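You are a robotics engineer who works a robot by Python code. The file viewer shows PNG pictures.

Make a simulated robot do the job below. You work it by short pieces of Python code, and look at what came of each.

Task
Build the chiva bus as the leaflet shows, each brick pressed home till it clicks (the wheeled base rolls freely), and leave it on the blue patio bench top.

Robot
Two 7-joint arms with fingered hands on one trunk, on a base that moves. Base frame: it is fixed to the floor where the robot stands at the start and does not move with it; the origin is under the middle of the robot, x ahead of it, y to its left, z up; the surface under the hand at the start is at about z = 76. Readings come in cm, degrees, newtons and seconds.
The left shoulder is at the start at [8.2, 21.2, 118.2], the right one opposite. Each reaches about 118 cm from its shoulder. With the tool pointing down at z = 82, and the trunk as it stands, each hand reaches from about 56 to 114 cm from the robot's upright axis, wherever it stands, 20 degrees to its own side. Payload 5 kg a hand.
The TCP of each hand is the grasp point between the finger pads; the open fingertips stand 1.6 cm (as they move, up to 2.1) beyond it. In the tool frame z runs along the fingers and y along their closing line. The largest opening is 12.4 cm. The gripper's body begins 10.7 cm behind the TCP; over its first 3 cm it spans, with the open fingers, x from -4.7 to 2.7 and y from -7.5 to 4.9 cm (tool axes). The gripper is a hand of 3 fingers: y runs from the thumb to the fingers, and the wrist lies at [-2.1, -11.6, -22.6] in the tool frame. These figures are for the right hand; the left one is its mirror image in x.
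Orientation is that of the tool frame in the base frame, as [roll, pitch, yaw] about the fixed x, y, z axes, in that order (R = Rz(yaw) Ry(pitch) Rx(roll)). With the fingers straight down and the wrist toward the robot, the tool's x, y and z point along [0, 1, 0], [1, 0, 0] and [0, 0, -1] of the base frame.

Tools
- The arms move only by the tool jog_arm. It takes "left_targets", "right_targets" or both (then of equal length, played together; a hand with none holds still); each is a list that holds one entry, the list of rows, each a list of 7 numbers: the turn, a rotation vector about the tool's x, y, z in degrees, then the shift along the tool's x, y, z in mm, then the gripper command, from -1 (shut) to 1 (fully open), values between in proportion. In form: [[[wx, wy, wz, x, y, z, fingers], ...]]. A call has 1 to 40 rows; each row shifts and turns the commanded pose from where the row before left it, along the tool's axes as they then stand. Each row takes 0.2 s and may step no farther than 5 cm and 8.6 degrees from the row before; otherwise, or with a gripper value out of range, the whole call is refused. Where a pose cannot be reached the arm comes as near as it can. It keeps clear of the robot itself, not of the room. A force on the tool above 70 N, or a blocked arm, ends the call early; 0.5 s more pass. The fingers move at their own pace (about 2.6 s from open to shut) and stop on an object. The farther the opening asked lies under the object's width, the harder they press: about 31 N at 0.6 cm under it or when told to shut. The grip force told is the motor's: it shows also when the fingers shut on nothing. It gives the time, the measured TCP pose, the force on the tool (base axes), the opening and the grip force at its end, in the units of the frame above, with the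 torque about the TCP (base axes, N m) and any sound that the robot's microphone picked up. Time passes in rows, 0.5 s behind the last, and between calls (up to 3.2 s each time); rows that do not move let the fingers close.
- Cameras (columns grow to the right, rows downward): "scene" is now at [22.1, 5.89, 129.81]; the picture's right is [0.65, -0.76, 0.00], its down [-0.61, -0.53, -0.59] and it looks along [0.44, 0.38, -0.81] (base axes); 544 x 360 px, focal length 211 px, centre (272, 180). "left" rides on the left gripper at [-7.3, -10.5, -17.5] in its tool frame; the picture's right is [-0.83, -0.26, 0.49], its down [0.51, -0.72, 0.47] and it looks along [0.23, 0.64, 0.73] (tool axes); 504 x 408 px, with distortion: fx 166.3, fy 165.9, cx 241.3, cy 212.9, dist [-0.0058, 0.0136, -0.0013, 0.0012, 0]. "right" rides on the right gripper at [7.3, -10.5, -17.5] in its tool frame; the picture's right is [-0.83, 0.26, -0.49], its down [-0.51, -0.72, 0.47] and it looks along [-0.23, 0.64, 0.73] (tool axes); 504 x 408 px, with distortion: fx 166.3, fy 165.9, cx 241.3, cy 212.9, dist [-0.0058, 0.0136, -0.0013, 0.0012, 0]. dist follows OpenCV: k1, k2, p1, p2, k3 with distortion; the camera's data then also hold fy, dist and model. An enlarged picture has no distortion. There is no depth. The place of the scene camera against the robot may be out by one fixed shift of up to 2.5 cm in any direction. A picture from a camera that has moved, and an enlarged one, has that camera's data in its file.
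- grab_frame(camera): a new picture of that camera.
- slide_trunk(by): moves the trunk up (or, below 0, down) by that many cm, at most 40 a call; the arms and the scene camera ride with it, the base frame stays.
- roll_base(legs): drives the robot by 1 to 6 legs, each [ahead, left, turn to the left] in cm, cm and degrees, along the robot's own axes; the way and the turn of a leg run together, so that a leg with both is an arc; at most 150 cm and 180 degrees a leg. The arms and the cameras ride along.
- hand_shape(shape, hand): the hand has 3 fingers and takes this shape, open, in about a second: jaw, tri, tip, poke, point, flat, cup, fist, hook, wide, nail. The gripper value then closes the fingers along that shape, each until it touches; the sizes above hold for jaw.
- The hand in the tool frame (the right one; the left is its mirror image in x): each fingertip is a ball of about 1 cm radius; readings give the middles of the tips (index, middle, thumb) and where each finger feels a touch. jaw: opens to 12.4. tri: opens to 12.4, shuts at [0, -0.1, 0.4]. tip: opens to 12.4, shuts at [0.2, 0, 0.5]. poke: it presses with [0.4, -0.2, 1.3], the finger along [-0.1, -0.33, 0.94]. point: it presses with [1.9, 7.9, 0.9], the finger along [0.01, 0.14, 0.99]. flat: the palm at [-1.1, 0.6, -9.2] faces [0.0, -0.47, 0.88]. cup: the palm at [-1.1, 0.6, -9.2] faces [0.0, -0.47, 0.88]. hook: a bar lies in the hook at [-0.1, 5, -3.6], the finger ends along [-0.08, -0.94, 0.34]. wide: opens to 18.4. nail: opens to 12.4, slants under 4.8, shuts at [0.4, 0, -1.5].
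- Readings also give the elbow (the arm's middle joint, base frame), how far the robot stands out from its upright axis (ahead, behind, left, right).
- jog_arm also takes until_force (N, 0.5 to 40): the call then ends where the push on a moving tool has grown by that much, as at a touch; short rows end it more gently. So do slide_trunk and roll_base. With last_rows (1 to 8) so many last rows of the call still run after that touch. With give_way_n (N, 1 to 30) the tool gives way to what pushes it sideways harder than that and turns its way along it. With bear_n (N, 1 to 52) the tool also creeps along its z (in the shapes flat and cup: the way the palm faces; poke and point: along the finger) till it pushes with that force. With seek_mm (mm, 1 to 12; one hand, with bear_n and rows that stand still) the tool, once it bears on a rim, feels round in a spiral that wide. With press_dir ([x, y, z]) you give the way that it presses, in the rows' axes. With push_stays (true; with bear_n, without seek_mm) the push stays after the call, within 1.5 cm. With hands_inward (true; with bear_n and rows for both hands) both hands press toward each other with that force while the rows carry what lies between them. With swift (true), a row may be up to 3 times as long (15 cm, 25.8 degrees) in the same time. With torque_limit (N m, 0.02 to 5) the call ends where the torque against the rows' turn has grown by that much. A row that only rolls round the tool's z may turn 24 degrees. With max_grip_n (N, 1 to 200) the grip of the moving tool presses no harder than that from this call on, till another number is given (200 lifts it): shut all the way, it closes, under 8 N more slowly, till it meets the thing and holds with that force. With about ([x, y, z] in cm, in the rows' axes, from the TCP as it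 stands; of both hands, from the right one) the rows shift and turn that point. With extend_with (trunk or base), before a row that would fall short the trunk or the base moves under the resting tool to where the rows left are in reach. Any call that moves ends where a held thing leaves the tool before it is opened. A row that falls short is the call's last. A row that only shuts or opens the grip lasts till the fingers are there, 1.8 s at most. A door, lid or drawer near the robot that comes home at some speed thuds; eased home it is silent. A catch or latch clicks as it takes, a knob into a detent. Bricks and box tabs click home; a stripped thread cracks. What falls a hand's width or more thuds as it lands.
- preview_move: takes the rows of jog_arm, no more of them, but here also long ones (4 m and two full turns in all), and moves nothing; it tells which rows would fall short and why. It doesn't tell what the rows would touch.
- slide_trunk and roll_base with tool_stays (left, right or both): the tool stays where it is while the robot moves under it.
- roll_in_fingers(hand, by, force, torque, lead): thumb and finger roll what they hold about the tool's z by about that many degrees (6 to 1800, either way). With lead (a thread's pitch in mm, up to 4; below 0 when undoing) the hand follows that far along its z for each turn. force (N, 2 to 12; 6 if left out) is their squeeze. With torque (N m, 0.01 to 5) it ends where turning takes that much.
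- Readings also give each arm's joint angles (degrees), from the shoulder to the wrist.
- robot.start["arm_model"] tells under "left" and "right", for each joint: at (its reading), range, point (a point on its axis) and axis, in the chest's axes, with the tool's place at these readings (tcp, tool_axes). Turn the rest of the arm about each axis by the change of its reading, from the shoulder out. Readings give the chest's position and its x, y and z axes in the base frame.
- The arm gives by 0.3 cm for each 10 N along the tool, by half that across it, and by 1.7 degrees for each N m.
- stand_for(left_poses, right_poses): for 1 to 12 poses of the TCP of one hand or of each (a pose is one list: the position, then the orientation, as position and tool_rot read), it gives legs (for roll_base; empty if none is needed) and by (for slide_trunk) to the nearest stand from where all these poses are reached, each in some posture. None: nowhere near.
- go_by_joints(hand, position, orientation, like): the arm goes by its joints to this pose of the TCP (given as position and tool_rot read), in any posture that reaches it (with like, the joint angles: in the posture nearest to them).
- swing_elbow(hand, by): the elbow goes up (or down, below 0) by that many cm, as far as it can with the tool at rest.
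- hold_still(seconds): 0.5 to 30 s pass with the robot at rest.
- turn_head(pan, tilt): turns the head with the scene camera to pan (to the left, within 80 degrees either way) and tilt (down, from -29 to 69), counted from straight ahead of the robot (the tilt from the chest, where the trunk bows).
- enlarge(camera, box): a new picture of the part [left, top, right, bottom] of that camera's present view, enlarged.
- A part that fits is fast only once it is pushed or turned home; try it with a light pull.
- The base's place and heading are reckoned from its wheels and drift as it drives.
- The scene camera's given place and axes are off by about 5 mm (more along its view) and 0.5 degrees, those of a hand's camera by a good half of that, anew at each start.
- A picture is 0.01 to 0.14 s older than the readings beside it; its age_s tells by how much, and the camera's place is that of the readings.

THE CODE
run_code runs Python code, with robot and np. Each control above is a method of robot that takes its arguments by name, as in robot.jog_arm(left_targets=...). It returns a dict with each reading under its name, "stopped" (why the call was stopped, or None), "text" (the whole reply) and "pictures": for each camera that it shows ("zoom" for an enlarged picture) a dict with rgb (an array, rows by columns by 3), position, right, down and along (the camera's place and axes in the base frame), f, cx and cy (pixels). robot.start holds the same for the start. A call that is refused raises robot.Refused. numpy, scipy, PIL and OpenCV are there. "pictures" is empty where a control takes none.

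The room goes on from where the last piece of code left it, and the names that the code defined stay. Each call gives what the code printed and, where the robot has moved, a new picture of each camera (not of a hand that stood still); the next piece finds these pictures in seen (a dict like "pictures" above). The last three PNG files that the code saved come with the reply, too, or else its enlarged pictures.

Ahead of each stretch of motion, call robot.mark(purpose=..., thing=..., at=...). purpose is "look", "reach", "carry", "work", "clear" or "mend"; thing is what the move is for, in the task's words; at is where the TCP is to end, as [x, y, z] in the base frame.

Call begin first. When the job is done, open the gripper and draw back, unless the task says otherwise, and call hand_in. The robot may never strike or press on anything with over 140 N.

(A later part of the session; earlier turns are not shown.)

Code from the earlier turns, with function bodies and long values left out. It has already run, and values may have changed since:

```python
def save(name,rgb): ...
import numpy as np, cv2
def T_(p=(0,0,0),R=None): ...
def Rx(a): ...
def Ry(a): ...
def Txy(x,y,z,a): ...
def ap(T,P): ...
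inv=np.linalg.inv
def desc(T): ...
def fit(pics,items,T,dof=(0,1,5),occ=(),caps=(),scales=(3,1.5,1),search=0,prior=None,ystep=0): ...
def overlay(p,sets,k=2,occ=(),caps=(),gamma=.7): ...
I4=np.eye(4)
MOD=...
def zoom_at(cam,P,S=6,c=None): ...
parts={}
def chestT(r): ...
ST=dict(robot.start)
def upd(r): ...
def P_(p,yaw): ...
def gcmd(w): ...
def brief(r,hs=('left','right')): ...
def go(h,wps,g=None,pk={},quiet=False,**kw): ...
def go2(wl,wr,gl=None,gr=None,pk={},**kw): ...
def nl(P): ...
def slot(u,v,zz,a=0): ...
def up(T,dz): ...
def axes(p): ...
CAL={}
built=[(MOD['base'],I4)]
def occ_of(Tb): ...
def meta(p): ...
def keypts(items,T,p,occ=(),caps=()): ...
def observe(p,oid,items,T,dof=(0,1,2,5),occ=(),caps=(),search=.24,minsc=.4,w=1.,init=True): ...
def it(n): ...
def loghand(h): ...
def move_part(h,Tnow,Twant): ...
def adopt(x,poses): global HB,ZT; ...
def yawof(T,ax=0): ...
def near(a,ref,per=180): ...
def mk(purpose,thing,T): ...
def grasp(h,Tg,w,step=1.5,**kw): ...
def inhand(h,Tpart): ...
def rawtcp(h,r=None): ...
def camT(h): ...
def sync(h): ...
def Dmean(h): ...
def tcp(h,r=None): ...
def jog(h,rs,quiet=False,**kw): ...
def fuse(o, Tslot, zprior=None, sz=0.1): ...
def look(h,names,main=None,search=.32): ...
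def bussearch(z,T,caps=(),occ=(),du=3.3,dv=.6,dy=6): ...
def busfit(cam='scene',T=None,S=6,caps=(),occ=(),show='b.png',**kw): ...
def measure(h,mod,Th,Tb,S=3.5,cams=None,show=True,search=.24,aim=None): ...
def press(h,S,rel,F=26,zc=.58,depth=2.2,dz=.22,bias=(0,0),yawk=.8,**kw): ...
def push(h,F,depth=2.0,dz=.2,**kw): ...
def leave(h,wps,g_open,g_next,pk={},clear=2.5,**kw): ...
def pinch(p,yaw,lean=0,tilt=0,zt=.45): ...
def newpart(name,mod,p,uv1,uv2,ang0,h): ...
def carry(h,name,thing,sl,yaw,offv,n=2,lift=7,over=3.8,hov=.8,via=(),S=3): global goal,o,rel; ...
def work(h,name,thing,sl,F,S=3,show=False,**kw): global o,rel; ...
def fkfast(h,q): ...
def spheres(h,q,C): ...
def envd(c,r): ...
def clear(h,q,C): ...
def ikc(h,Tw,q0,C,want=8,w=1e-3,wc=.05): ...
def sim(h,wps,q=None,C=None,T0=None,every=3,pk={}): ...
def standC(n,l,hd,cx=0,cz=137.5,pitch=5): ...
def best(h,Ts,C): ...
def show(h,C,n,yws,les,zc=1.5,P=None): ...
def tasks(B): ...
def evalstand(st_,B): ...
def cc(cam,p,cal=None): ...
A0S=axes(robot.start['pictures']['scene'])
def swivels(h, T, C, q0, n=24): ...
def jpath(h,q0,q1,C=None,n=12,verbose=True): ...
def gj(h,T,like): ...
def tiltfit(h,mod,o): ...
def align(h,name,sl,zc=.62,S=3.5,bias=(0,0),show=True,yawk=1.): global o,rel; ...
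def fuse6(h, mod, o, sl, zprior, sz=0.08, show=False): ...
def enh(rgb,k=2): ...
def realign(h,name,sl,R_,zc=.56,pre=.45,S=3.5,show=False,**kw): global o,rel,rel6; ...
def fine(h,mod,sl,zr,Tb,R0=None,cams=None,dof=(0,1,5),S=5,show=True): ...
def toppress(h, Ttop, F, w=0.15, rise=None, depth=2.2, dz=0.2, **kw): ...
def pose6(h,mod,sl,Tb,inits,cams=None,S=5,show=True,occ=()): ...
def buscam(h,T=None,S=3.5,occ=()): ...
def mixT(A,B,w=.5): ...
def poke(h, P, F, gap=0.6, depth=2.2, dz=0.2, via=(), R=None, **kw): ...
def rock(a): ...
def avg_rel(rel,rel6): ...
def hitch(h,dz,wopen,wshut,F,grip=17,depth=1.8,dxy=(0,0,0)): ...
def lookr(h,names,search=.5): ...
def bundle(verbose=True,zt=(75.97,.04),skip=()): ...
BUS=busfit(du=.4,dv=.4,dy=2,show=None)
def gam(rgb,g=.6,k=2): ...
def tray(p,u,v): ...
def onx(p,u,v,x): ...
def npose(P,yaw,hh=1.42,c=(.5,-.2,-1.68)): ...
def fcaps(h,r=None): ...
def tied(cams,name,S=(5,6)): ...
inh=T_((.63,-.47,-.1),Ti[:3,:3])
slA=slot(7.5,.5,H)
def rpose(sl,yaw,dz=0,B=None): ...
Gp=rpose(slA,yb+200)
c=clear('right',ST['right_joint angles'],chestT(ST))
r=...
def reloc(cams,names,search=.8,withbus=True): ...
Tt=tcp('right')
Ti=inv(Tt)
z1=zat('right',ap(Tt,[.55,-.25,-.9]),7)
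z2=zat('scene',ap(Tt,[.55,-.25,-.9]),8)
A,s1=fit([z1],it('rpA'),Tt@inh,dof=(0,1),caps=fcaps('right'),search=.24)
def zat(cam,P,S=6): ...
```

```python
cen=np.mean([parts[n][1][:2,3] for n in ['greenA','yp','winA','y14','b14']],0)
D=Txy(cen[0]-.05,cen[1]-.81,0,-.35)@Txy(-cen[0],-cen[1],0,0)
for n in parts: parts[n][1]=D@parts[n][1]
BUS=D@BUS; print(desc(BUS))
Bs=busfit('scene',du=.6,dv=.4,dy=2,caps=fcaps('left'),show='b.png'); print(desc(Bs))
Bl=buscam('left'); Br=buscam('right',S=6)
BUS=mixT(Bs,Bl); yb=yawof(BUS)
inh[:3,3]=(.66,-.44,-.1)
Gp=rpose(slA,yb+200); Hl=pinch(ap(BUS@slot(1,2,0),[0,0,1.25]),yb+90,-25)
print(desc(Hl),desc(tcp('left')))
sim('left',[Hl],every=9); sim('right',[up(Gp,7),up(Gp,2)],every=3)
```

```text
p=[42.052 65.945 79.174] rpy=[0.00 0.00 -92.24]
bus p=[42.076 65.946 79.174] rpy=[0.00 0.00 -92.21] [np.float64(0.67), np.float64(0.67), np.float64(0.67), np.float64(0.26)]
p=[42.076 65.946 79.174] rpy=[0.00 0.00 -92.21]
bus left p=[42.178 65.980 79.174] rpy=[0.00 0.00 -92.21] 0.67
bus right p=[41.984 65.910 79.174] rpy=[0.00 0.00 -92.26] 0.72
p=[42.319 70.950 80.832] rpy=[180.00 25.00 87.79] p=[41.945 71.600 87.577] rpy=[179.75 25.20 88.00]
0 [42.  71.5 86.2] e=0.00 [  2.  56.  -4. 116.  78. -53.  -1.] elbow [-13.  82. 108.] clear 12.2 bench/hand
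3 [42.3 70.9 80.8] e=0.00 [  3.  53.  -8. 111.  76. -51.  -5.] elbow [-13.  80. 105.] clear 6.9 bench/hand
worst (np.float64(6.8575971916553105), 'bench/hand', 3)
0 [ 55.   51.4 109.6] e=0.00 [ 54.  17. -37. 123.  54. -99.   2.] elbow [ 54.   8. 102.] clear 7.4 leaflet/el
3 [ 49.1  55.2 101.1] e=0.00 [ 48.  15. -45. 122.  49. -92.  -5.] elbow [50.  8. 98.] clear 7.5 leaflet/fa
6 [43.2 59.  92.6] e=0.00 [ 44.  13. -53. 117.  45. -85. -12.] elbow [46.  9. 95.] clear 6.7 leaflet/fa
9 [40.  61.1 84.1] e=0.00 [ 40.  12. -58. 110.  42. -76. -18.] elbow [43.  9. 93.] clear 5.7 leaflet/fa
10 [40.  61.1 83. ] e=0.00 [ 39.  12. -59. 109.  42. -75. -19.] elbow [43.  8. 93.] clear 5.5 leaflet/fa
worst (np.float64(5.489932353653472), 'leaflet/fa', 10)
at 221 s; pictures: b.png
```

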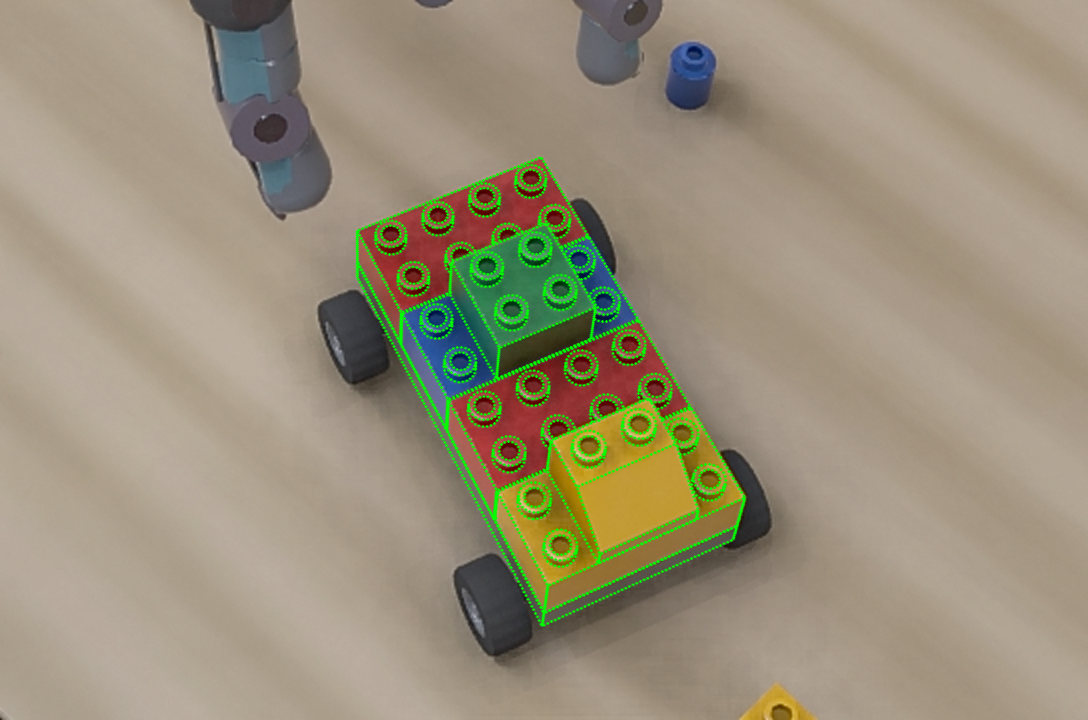

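```python
mk('carry','white round plate',Gp)
r=go2([up(Hl,3),Hl],[up(Gp,6),up(Gp,1.3)],gl=gcmd(7.9),pk=dict(step=3.5,blend=2.5))
sync('left'); sync('right')
print(desc(tcp('left')),desc(Hl))
tp=ap(inv(BUS)@tcp('left'),np.array(ST['left_fingertips'])[[0,2]]); print(np.round(tp,2))
cp=fcaps('left')+fcaps('right')
Bs=busfit('scene',du=.4,dv=.3,dy=1,caps=cp,show='b.png')
z1=zat('right',(BUS@slA)[:3,3]+[0,1,0.5],4); save('c.png',gam(z1['rgb']))
```

```text
t=223.6 stopped=None
 left p=[42.18, 71.01, 80.93] rot=[-179.7, 24.9, 87.7] F=[0.8, 0.1, 0.7] M=[0.01, 0.0, 0.02] w=8.19 gf=0.1 tips=[[0.05, 4.95, 0.5], [1.26, -0.45, -5.66], [-0.02, -5.03, 0.41]] q=[2.8, 53.2, -8.3, 111.5, 76.6, -51.1, -4.8] elbow=[-12.77, 80.14, 105.75]
 right p=[40.07, 61.08, 82.33] rot=[-179.8, -0.1, -161.9] F=[0.7, -0.2, 0.5] M=[0.0, 0.01, 0.03] w=0.53 gf=7.2 tips=[[0.59, 1.27, -1.4], [-1.34, -0.3, -7.14], [0.4, -1.67, -1.62]] q=[39.1, 12.3, -59.1, 108.6, 41.7, -74.7, -19.1] elbow=[42.51, 8.13, 93.08]
  # right_touch: [[0.65, 0.62, -0.49], -, [0.53, -1.0, -0.61]]
  # left joints allow a turn about the tool's z of: [180.0, -160.0]
  # right joints allow a turn about the tool's z of: [100.0, -170.0]
p=[42.262 71.067 80.995] rpy=[-179.67 24.93 87.75] p=[42.319 70.950 80.832] rpy=[180.00 25.00 87.79]
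[[-4.92  4.88  1.32]
 [-4.93 -5.09  1.48]]
bus p=[42.091 65.974 79.174] rpy=[0.00 0.00 -92.13] [np.float64(0.22), np.float64(0.22), np.float64(0.17)]
at 224 s; pictures: scene, right, left, b.png, c.png
```

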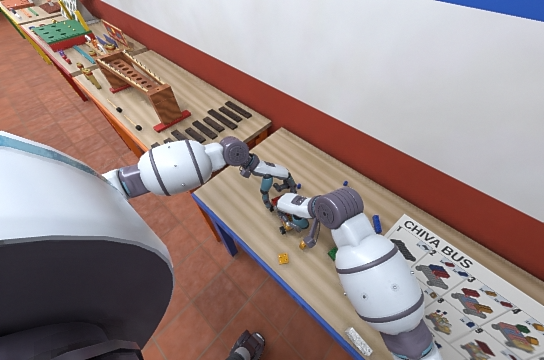

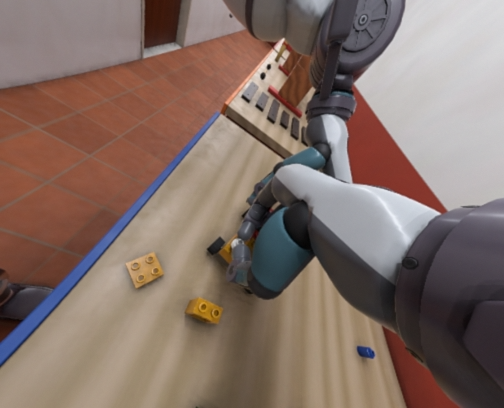

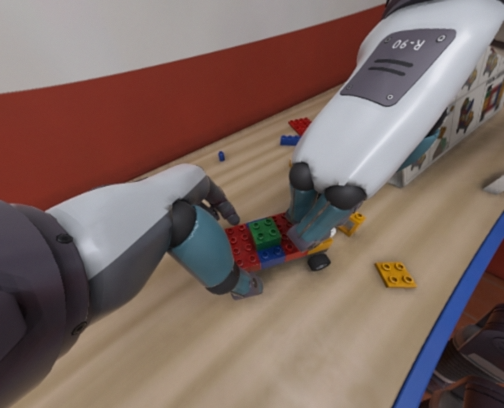

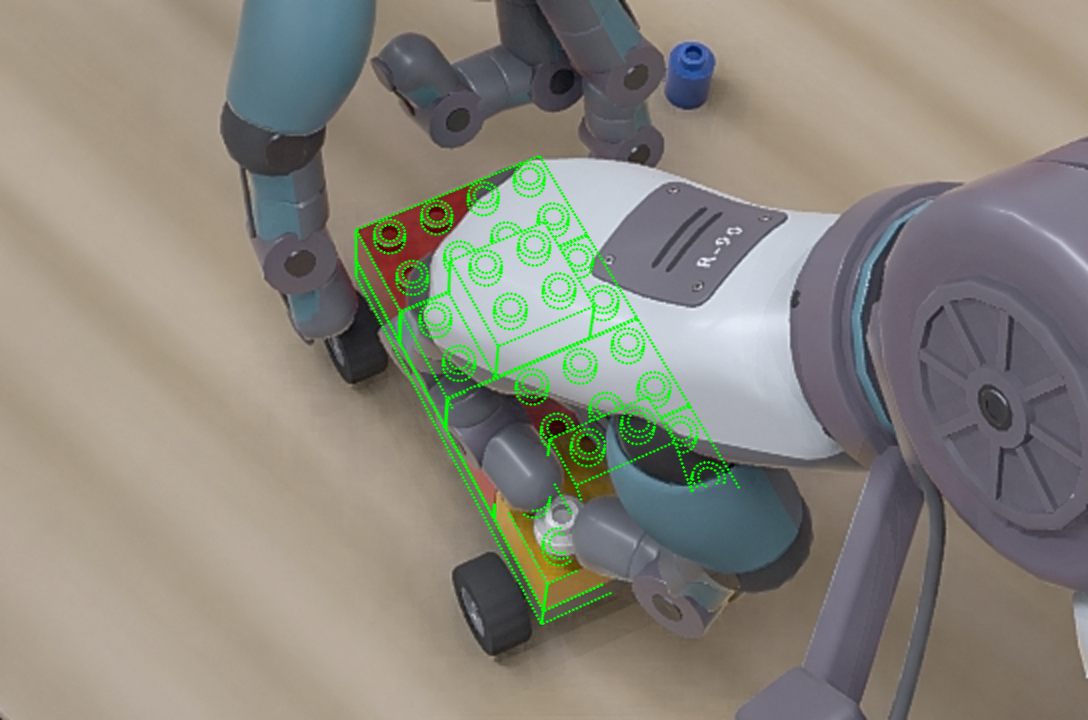

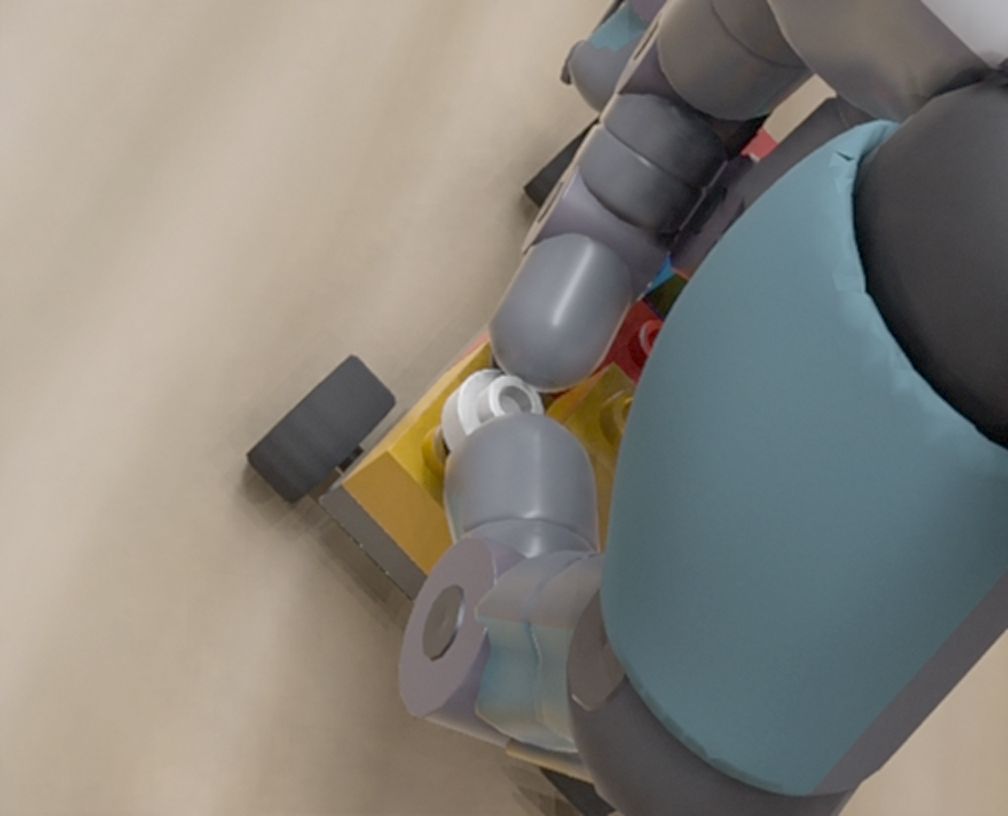

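```python
mk('reach','chiva bus (hold it steady)',Hl)
r=jog('left',[[0,0,0,0,.6,1.0,gcmd(5.6)],[0,0,0,0,0,0,gcmd(5.6)]],max_grip_n=14)
def body(h):
    T=tcp(h); s=-1 if h=='left' else 1; t=np.array(ST[h+'_fingertips'])
    if ST[h+'_shape']=='nail':
        c=[(t[0]+[0,1.3,-1.4],(.5*s,4.0,-6.5),1.35),((.5*s,4.0,-6.5),(.3*s,3,-10),1.7),((-1.6*s,3,-4),(-1.6*s,3.5,-9),1.5)]
    else:
        c=[(t[0]+[0,.5,-2.5],(.5*s,t[0][1]*.5+2.5,-6.5),1.35),((.5*s,t[0][1]*.5+2.5,-6.5),(.3*s,3,-10),1.7),((-1.4*s,2,-4.5),(-1.6*s,3.5,-9),1.5)]
    c+=[((-.8*s,2.5,-10.5),(-1.5*s,-7,-18),3.0),((0,-5.5,-6),(0,-3.6,-10.5),2.2),((-2*s,-8,-19),(-2.1*s,-11.6,-22.6),4.2),((7.3*s,-10.5,-17.5),(0,-9,-20),1.5)]
    return [(ap(T,np.array(a,float)),ap(T,np.array(b,float)),r_) for a,b,r_ in c]
def allcaps(): return fcaps('left')+fcaps('right')+body('left')+body('right')
def meas3(h,name,sl,Tp,Tb,cams=('right','scene','left'),S=(5,7,4),show=True,search=.24,aim=None):
    cp=allcaps(); out=[]; item=it(name); rnd=MOD[parts[name][0]]['kind']=='round'
    for cam,s_ in zip(cams,S):
        c=(Tb@sl)[:3,3]*.8+Tb[:3,3]*.2+[0,0,.5] if aim is None else aim
        z=zat(cam,c,s_); cpp=[k for k in cp if np.linalg.norm(np.array(k[0])-z['position'])>3]
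        T1,s1=fit([z],item,Tp,caps=cpp,search=search,dof=(0,1) if rnd else (0,1,5))
        oc=[(item[0][0],T1)]
        T2,s2=fit([z],built,Tb,caps=cpp,occ=oc,search=search,dof=(0,1))
        R_=inv(T2@sl)@T1; d=(T2@sl)[:3,:3].T@(T1[:3,3]+[0,0,.6]-z['position'])
        print(cam,'rel',np.round(R_[:3,3],2),'yaw %.1f'%near(yawof(R_),0,90),'sc',round(s1,2),round(s2,2),'bus d',np.round((T2[:3,3]-Tb[:3,3])[:2],2),'dxy/dz',np.round(d[:2]/d[2],2))
        if show: save(cam+'_m.png',overlay(z,[(item,T1),(built,T2)],occ=oc+occ_of(T2),caps=cpp))
        out.append((T1,T2,z))
    return out
Bl=buscam('left'); 
o=meas3('right','rpA',slA,tcp('right')@inh,BUS)
```

```text
t=224.4 stopped=None
 left p=[42.13, 71.03, 80.82] rot=[-179.7, 24.9, 87.7] F=[-0.2, 0.0, 0.6] M=[-0.01, -0.04, -0.01] w=6.37 gf=8.1 tips=[[0.0, 4.08, 0.51], [1.26, -0.45, -5.66], [-0.03, -4.29, 0.43]] q=[2.8, 53.1, -8.4, 111.4, 76.5, -51.1, -4.9] elbow=[-12.63, 80.18, 105.77]
  # left_touch: [[-0.09, 3.19, 0.53], -, [0.02, -3.21, 0.44]]
  # right_touch: [[0.61, 0.62, -0.54], -, [0.58, -1.04, -0.56]]
  # left joints allow a turn about the tool's z of: [180.0, -160.0]
bus left p=[41.988 66.172 79.174] rpy=[0.00 0.00 -91.31] 0.47
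right rel [-0.08  0.02  1.17] yaw 20.3 sc 0.77 0.44 bus d [-0.23 -0.21] dxy/dz [ 0.7  -0.15]
scene rel [ 0.37 -0.18  1.17] yaw 20.3 sc 0.41 0.44 bus d [-0.07  0.  ] dxy/dz [ 0.37 -0.26]
left rel [0.05 0.12 1.17] yaw 20.3 sc 0.88 0.4 bus d [-0.14  0.19] dxy/dz [-0.66 -0.48]
at 225 s; pictures: scene, left, right_m.png, scene_m.png, left_m.png
```

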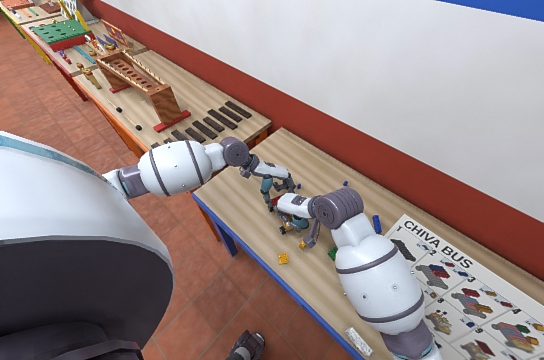

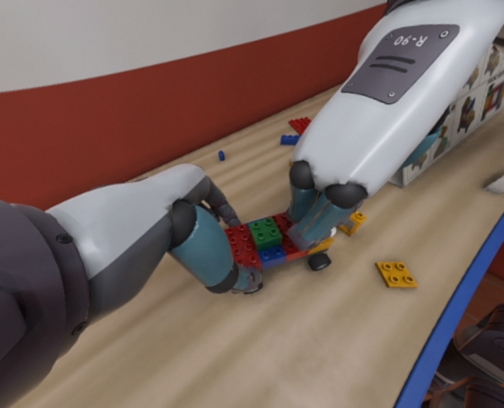

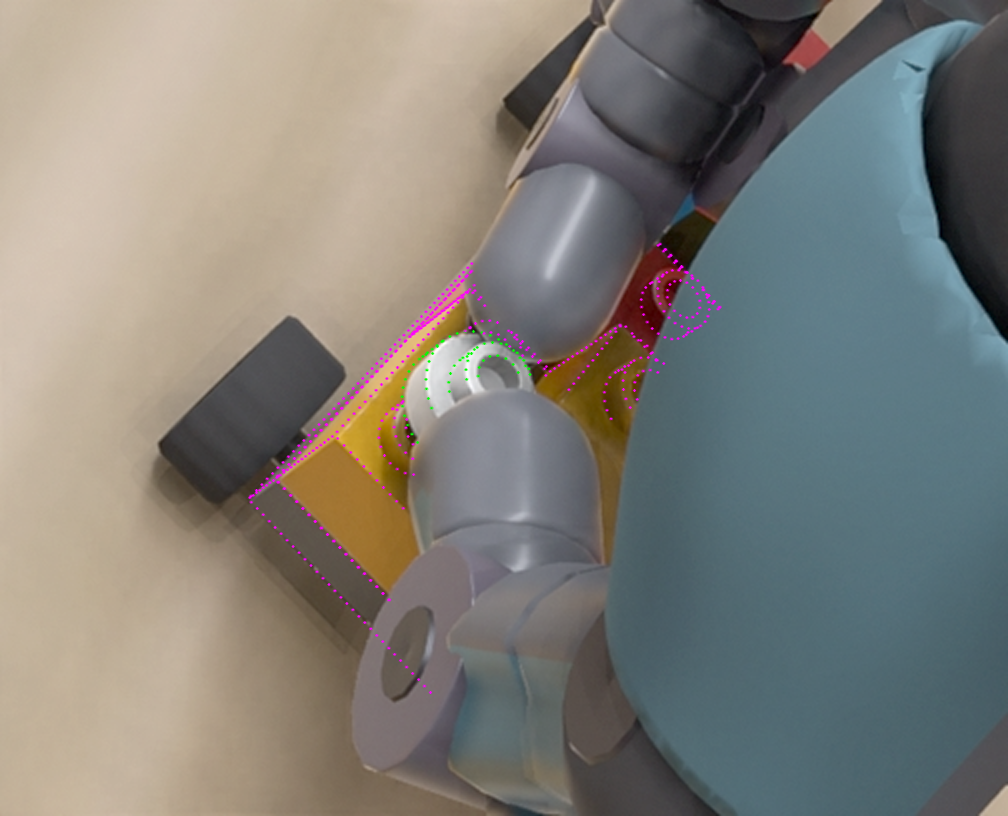

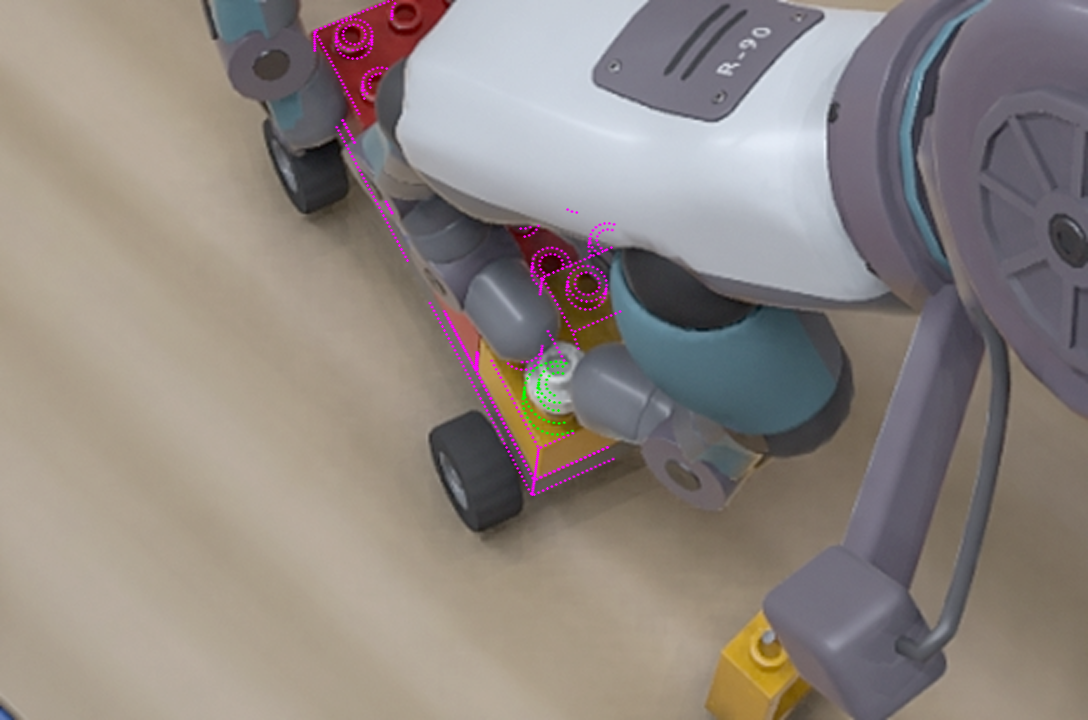

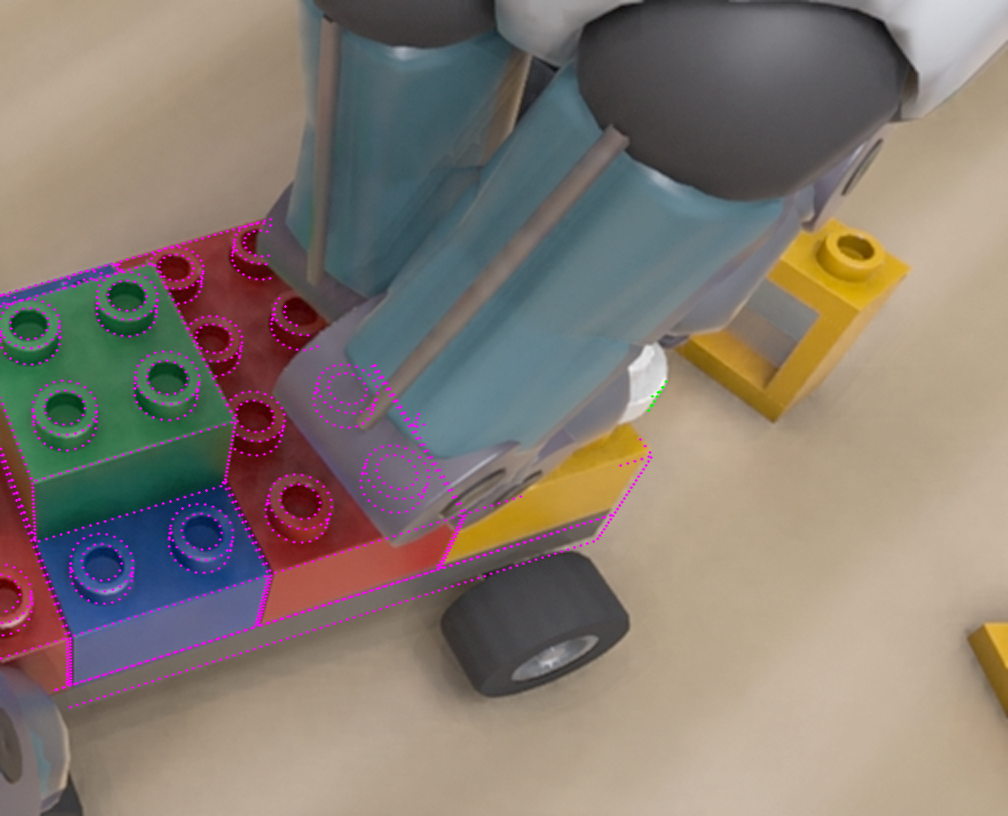

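```python
cp=allcaps(); z=zat('left',BUS[:3,3]+[0,0,2],3.5); cpp=[k for k in cp if np.linalg.norm(np.array(k[0])-z['position'])>3]
Bl,s=fit([z],built,Bl,caps=cpp,search=.24); print(desc(Bl),s)
B6,s=fit([z],built,Bl,caps=cpp,dof=(0,1,2,3,4,5),scales=(1.5,1)); print(desc(B6),s)
BUS=Bl.copy()
def meas3(h,name,sl,R0,Tb,cams=('right','scene','left'),S=(5,8,4),show=True,search=.16,aim=None,bdof=(0,1),pdof=None):
    # R0: guess of the part's pose in its slot's frame
    cp=allcaps(); out=[]; item=it(name); rnd=MOD[parts[name][0]]['kind']=='round'
    for cam,s_ in zip(cams,S):
        c=(Tb@sl)[:3,3]*.8+Tb[:3,3]*.2+[0,0,.5] if aim is None else aim
        z=zat(cam,c,s_); cpp=[k for k in cp if np.linalg.norm(np.array(k[0])-z['position'])>3]
        T2,s2=fit([z],built,Tb,caps=cpp,occ=[(item[0][0],Tb@sl@R0)],search=.32,dof=bdof)
        T1,s1=fit([z],item,T2@sl@R0,caps=cpp,occ=occ_of(T2),search=search,dof=pdof or ((0,1) if rnd else (0,1,5)),scales=(2,1.3,1))
        oc=[(item[0][0],T1)]
        R_=inv(T2@sl)@T1; d=(T2@sl)[:3,:3].T@(T1[:3,3]+[0,0,.6]-z['position'])
        print(cam,'rel',np.round(R_[:3,3],2),'yaw %.1f'%near(yawof(R_),0,90),'sc',round(s1,2),round(s2,2),'bus d',np.round((T2[:3,3]-Tb[:3,3])[:2],2),'dxy/dz',np.round(d[:2]/d[2],2))
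        if show: save(cam+'_m.png',overlay(z,[(item,T1),(built,T2)],occ=oc+occ_of(T2),caps=cpp))
        out.append((T1,T2,z))
    return out
R0=inv(BUS@slA)@tcp('right')@inh; print(desc(R0))
o=meas3('right','rpA',slA,Txy(0,0,R0[2,3],0),BUS,cams=('right','scene'))
```

```text
p=[41.984 66.172 79.174] rpy=[0.00 0.00 -91.37] 0.5980085017074959
p=[41.995 66.179 79.166] rpy=[0.15 0.15 -91.30] 0.5984067697944591
p=[0.268 -0.093 1.173] rpy=[0.25 -0.01 -70.58]
right rel [-0.08  0.    1.17] yaw 0.0 sc 0.77 0.46 bus d [-0.16 -0.38] dxy/dz [ 0.7  -0.16]
scene rel [-0.08 -0.02  1.17] yaw 0.0 sc 0.76 0.45 bus d [ 0.05 -0.19] dxy/dz [ 0.37 -0.27]
at 225 s; pictures: right_m.png, scene_m.png
```

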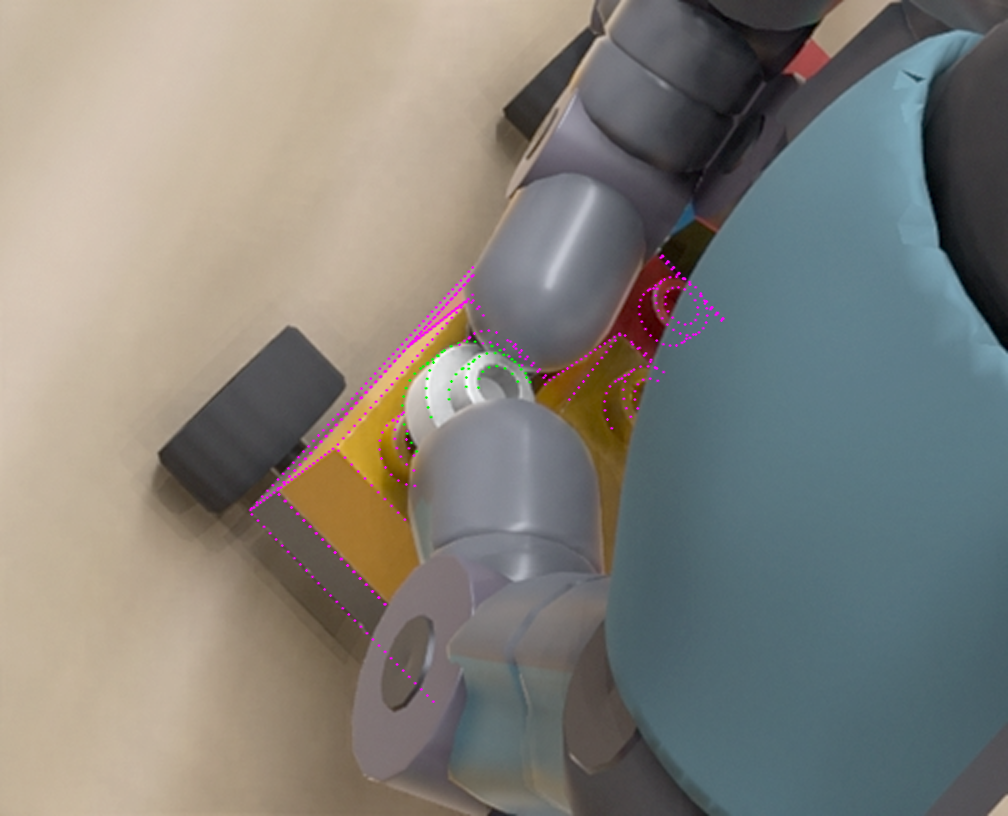

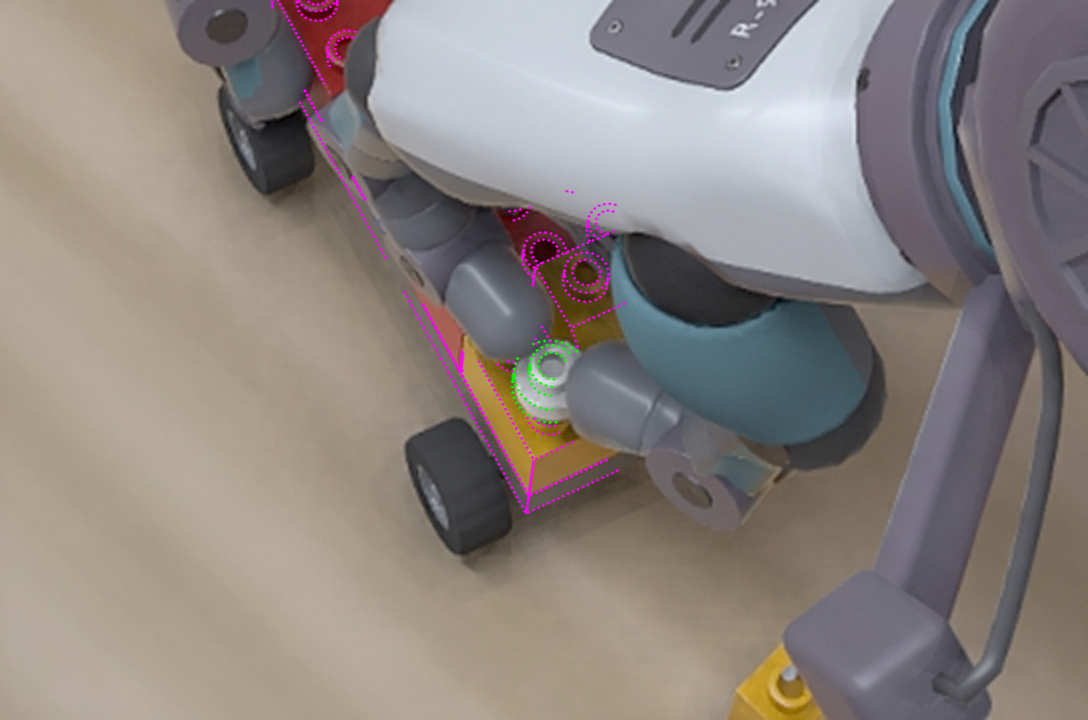

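```python
def joint(name,o,sl,zprior=None,sz=.08,dof=None,inits=None):
    ps=[]; Sx=o[0][1]@sl; cp=allcaps(); mod=parts[name][0]
    for T1,T2,z in o:
        D=o[0][1]@inv(T2); q=dict(z); q['position']=ap(D,z['position'])
        for k in('right','down','along'): q[k]=D[:3,:3]@z[k]
        ps.append(q)
    cp=[k for k in cp if min(np.linalg.norm(np.array(k[0])-q['position']) for q in ps)>3]
    pr=lambda Q:.01*((Q[2,3]-Sx[2,3]-zprior)/sz)**2 if zprior is not None else 0
    rnd=MOD[mod]['kind']=='round'; res_=[]
    for R0 in (inits or [I4]):
        T,sc=fit(ps,it(name),o[0][0]@R0,dof=dof or ((0,1,2,3,4) if rnd else (0,1,2,3,4,5)),caps=cp,occ=occ_of(o[0][1]),scales=(2,1.2),prior=pr)
        R_=inv(Sx)@T; k=90*round(yawof(R_)/90) if not rnd else yawof(R_); R_=R_@Txy(0,0,0,-k); print('  joint',desc(R_),round(sc,3)); res_.append((sc,R_))
    return max(res_,key=lambda t:t[0])[1]
piv=lambda R:T_((0,0,.6))@T_((0,0,0),R)@T_((0,0,-.6))
R6=joint('rpA',o,slA,1.17,inits=[I4,piv(Rx(6)),piv(Rx(-6)),piv(Ry(6)),piv(Ry(-6))])
```

```text
joint p=[-0.081 0.048 1.158] rpy=[3.53 -1.18 0.00] 0.787
  joint p=[-0.032 0.082 1.167] rpy=[6.49 -4.88 0.00] 0.786
  joint p=[-0.083 0.035 1.168] rpy=[3.22 -0.90 0.00] 0.786
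  joint p=[-0.071 0.040 1.179] rpy=[3.81 -1.37 0.00] 0.787
  joint p=[-0.031 0.082 1.165] rpy=[6.34 -4.94 -0.00] 0.785
at 225 s; pictures: none, as the robot has not moved
```

```python
goal=rpose(slA,yb+200,B=o[0][1])
mk('work','white round plate',goal)
rel=Txy(-.07,.03,1.17,0); g_before=tcp('right')
r=press('right',o[0][1]@slA,rel,F=9,zc=.6,depth=1.3,dz=.13,max_grip_n=9)
print(r['text'].count('click'),[l for l in r['text'].split('\n') if 'heard' in l or 'left_force' in l])
zp=1.17+tcp('right')[2,3]-g_before[2,3]; print(zp)
o=meas3('right','rpA',slA,Txy(0,0,max(zp,0),0),BUS,cams=('right','scene'),S=(6,9))
```

```text
t=227.4 stopped=stopped in row 10 (right hand): the force on the tool changed by as much as was asked; the commanded pose now lies on the row's line, as far along as the tool got
 right p=[39.84, 61.13, 81.61] rot=[-179.8, 0.0, -161.9] F=[0.2, -1.0, 2.3] M=[-0.04, -0.01, -0.01] w=0.57 gf=8.7 tips=[[0.59, 1.27, -1.4], [-1.34, -0.3, -7.14], [0.27, -1.67, -1.73]] q=[38.9, 12.4, -59.3, 108.0, 41.5, -73.9, -19.5] elbow=[42.65, 8.16, 93.01]
  # left_touch: [[0.02, 3.16, 0.51], -, [0.16, -3.25, 0.33]]
  # right_touch: [[0.56, 0.6, -0.48], -, [0.3, -1.04, -0.57]]
  # right joints allow a turn about the tool's z of: [100.0, -170.0]
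  # stopped in row 10 (right hand): the force on the tool changed by as much as was asked; the commanded pose now lies on the row's line, as far along as the tool got
0 ['left_force: [0.9, 1.2, 0.1]']
0.6422235465762753
right rel [ 0.09 -0.02  0.64] yaw 0.0 sc 0.77 0.47 bus d [-0.08 -0.08] dxy/dz [ 0.7  -0.17]
scene rel [ 0.05 -0.05  0.64] yaw 0.0 sc 0.72 0.4 bus d [ 0.04 -0.06] dxy/dz [ 0.37 -0.27]
at 227 s; pictures: scene, right, right_m.png, scene_m.png
```

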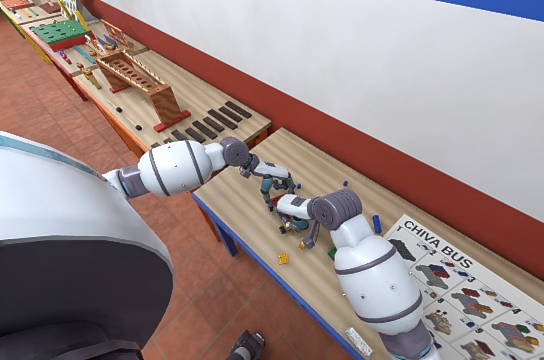

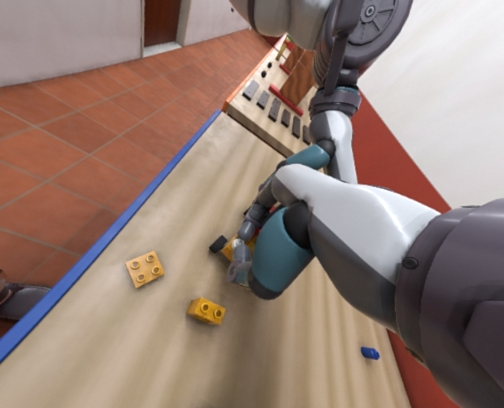

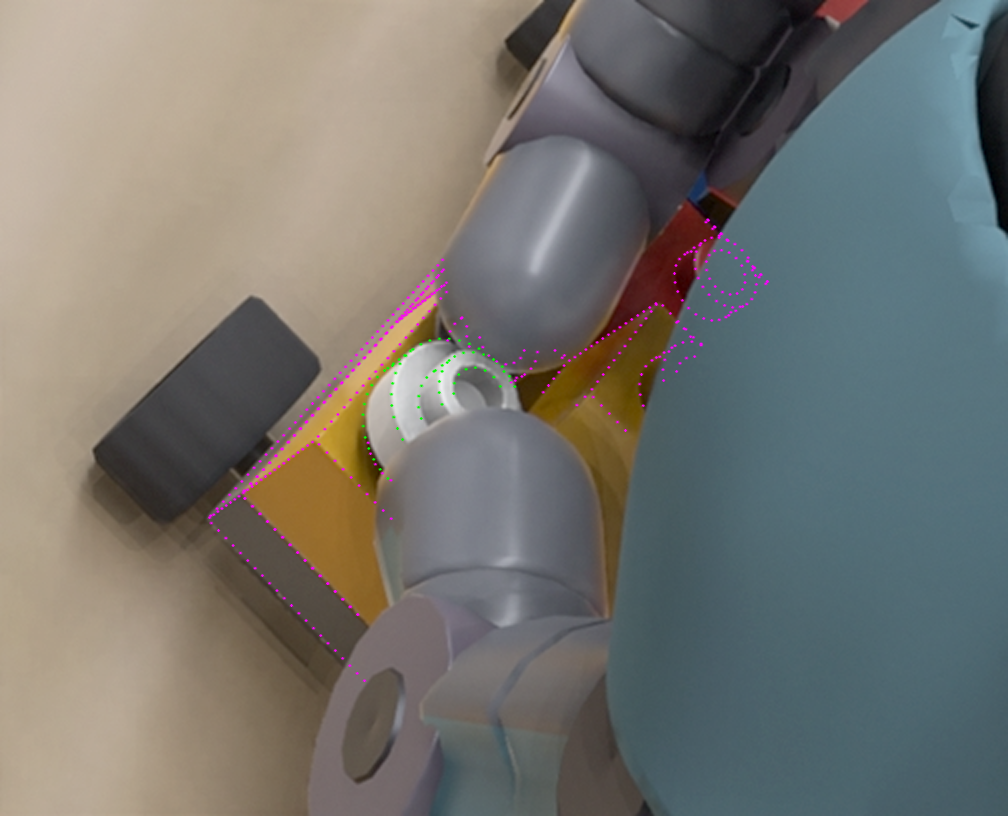

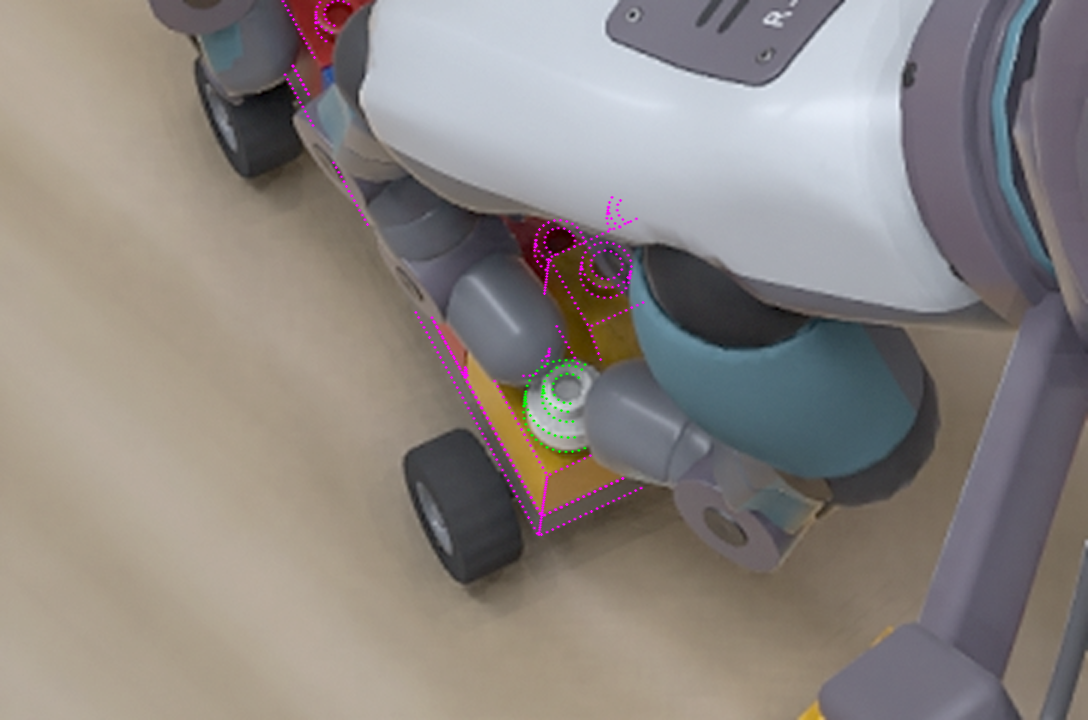

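```python
def heard(r): return [l for l in r['text'].split('\n') if 'heard' in l]
g_before=tcp('right')
r=push('right',14,depth=1.6,dz=.13,max_grip_n=12); print(heard(r),ST['left_force'])
zp=.52+tcp('right')[2,3]-g_before[2,3]; print(zp)
o=meas3('right','rpA',slA,Txy(0,0,max(zp,0),0),BUS,cams=('right','scene'),S=(6,9))
```

```text
t=229.1 stopped=stopped in row 6 (right hand): the force on the tool changed by as much as was asked; the commanded pose now lies on the row's line, as far along as the tool got
 right p=[39.87, 61.16, 81.58] rot=[-179.8, 0.0, -161.9] F=[-1.0, -1.4, 2.8] M=[-0.02, -0.03, 0.01] w=0.53 gf=11.8 tips=[[0.59, 1.27, -1.4], [-1.34, -0.3, -7.14], [0.36, -1.69, -1.59]] q=[38.9, 12.3, -59.4, 107.9, 41.5, -73.9, -19.5] elbow=[42.28, 8.33, 92.81]
  # left_touch: [[-0.07, 3.05, 0.59], -, [0.03, -3.32, 0.34]]
  # right_touch: [[0.61, 0.5, -0.52], -, [0.41, -1.11, -0.59]]
  # right joints allow a turn about the tool's z of: [100.0, -170.0]
  # stopped in row 6 (right hand): the force on the tool changed by as much as was asked; the commanded pose now lies on the row's line, as far along as the tool got
[] [-0.8, 0.8, 0.2]
0.48695948438309244
right rel [ 0.12 -0.    0.49] yaw 0.0 sc 0.83 0.47 bus d [-0.08  0.02] dxy/dz [ 0.7  -0.16]
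scene rel [ 0.13 -0.02  0.49] yaw 0.0 sc 0.72 0.38 bus d [0.05 0.05] dxy/dz [ 0.37 -0.27]
at 229 s; pictures: scene, right_m.png, scene_m.png
```

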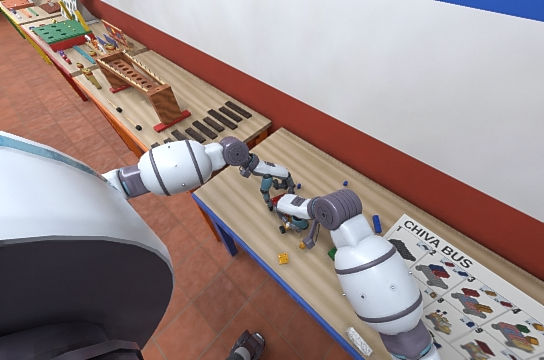

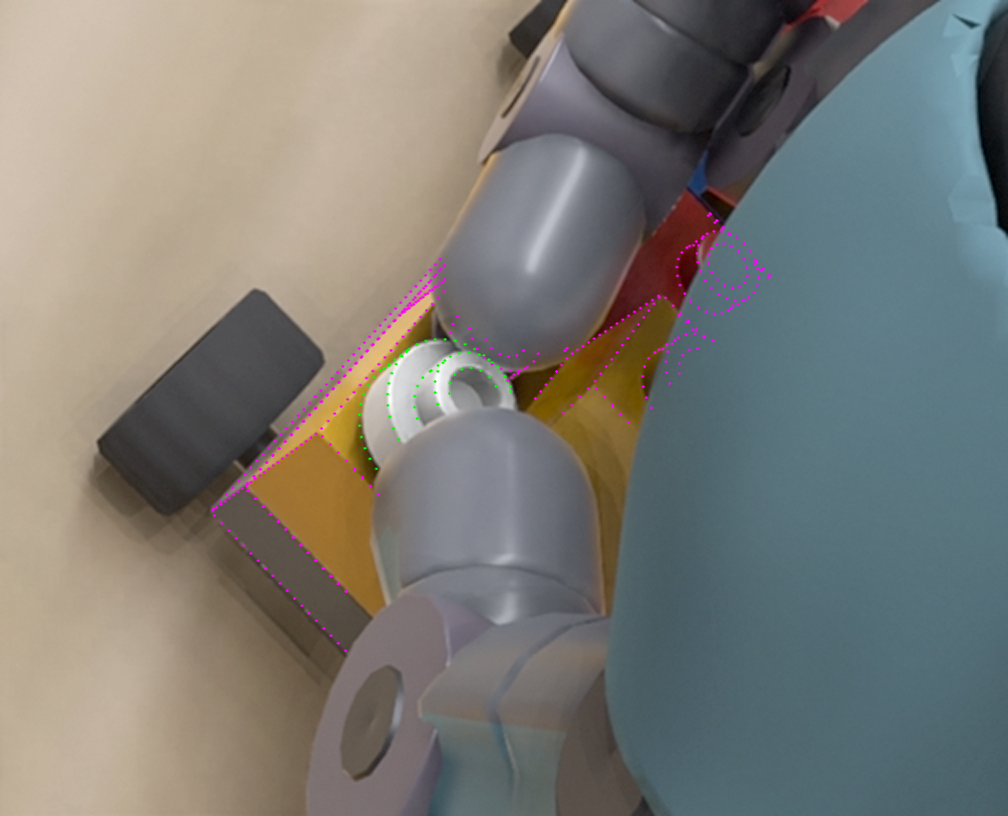

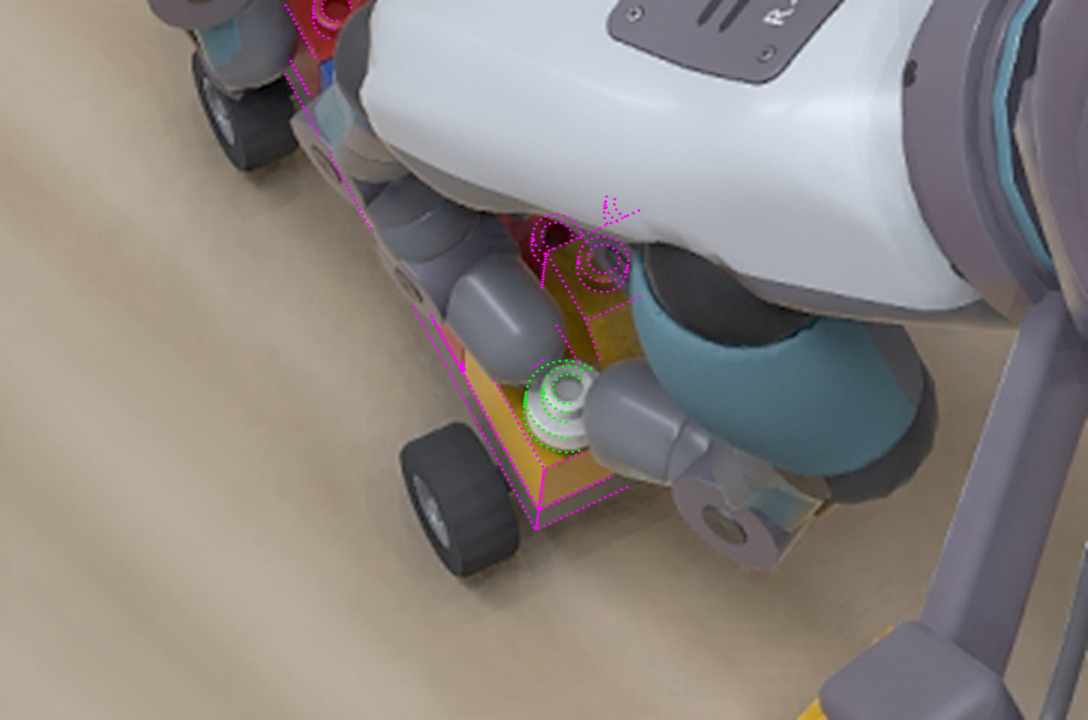

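```python
Sx=o[0][1]@slA; M=inv(Sx)@tcp('right')
t=np.array(ST['right_fingertips']); print('tips in slot frame',np.round(ap(M,t),2)); print('touch',np.round(ap(M,np.array([ST['right_touch'][0],ST['right_touch'][2]])),2))
z=zat('scene',Sx[:3,3]+[0,-.5,1],14); save('a.png',gam(z['rgb']))
z=zat('left',Sx[:3,3]+[0,1.5,1.5],6); save('b.png',gam(z['rgb']))
z=zat('right',Sx[:3,3]+[.8,0,1],8); save('c.png',gam(z['rgb']))
```

```text
tips in slot frame [[-1.49 -0.49  1.91]
 [-0.66  1.85  7.65]
 [ 1.22  0.71  2.1 ]]
touch [[-0.76 -0.25  1.03]
 [ 0.69  0.47  1.1 ]]
at 229 s; pictures: a.png, b.png, c.png
```

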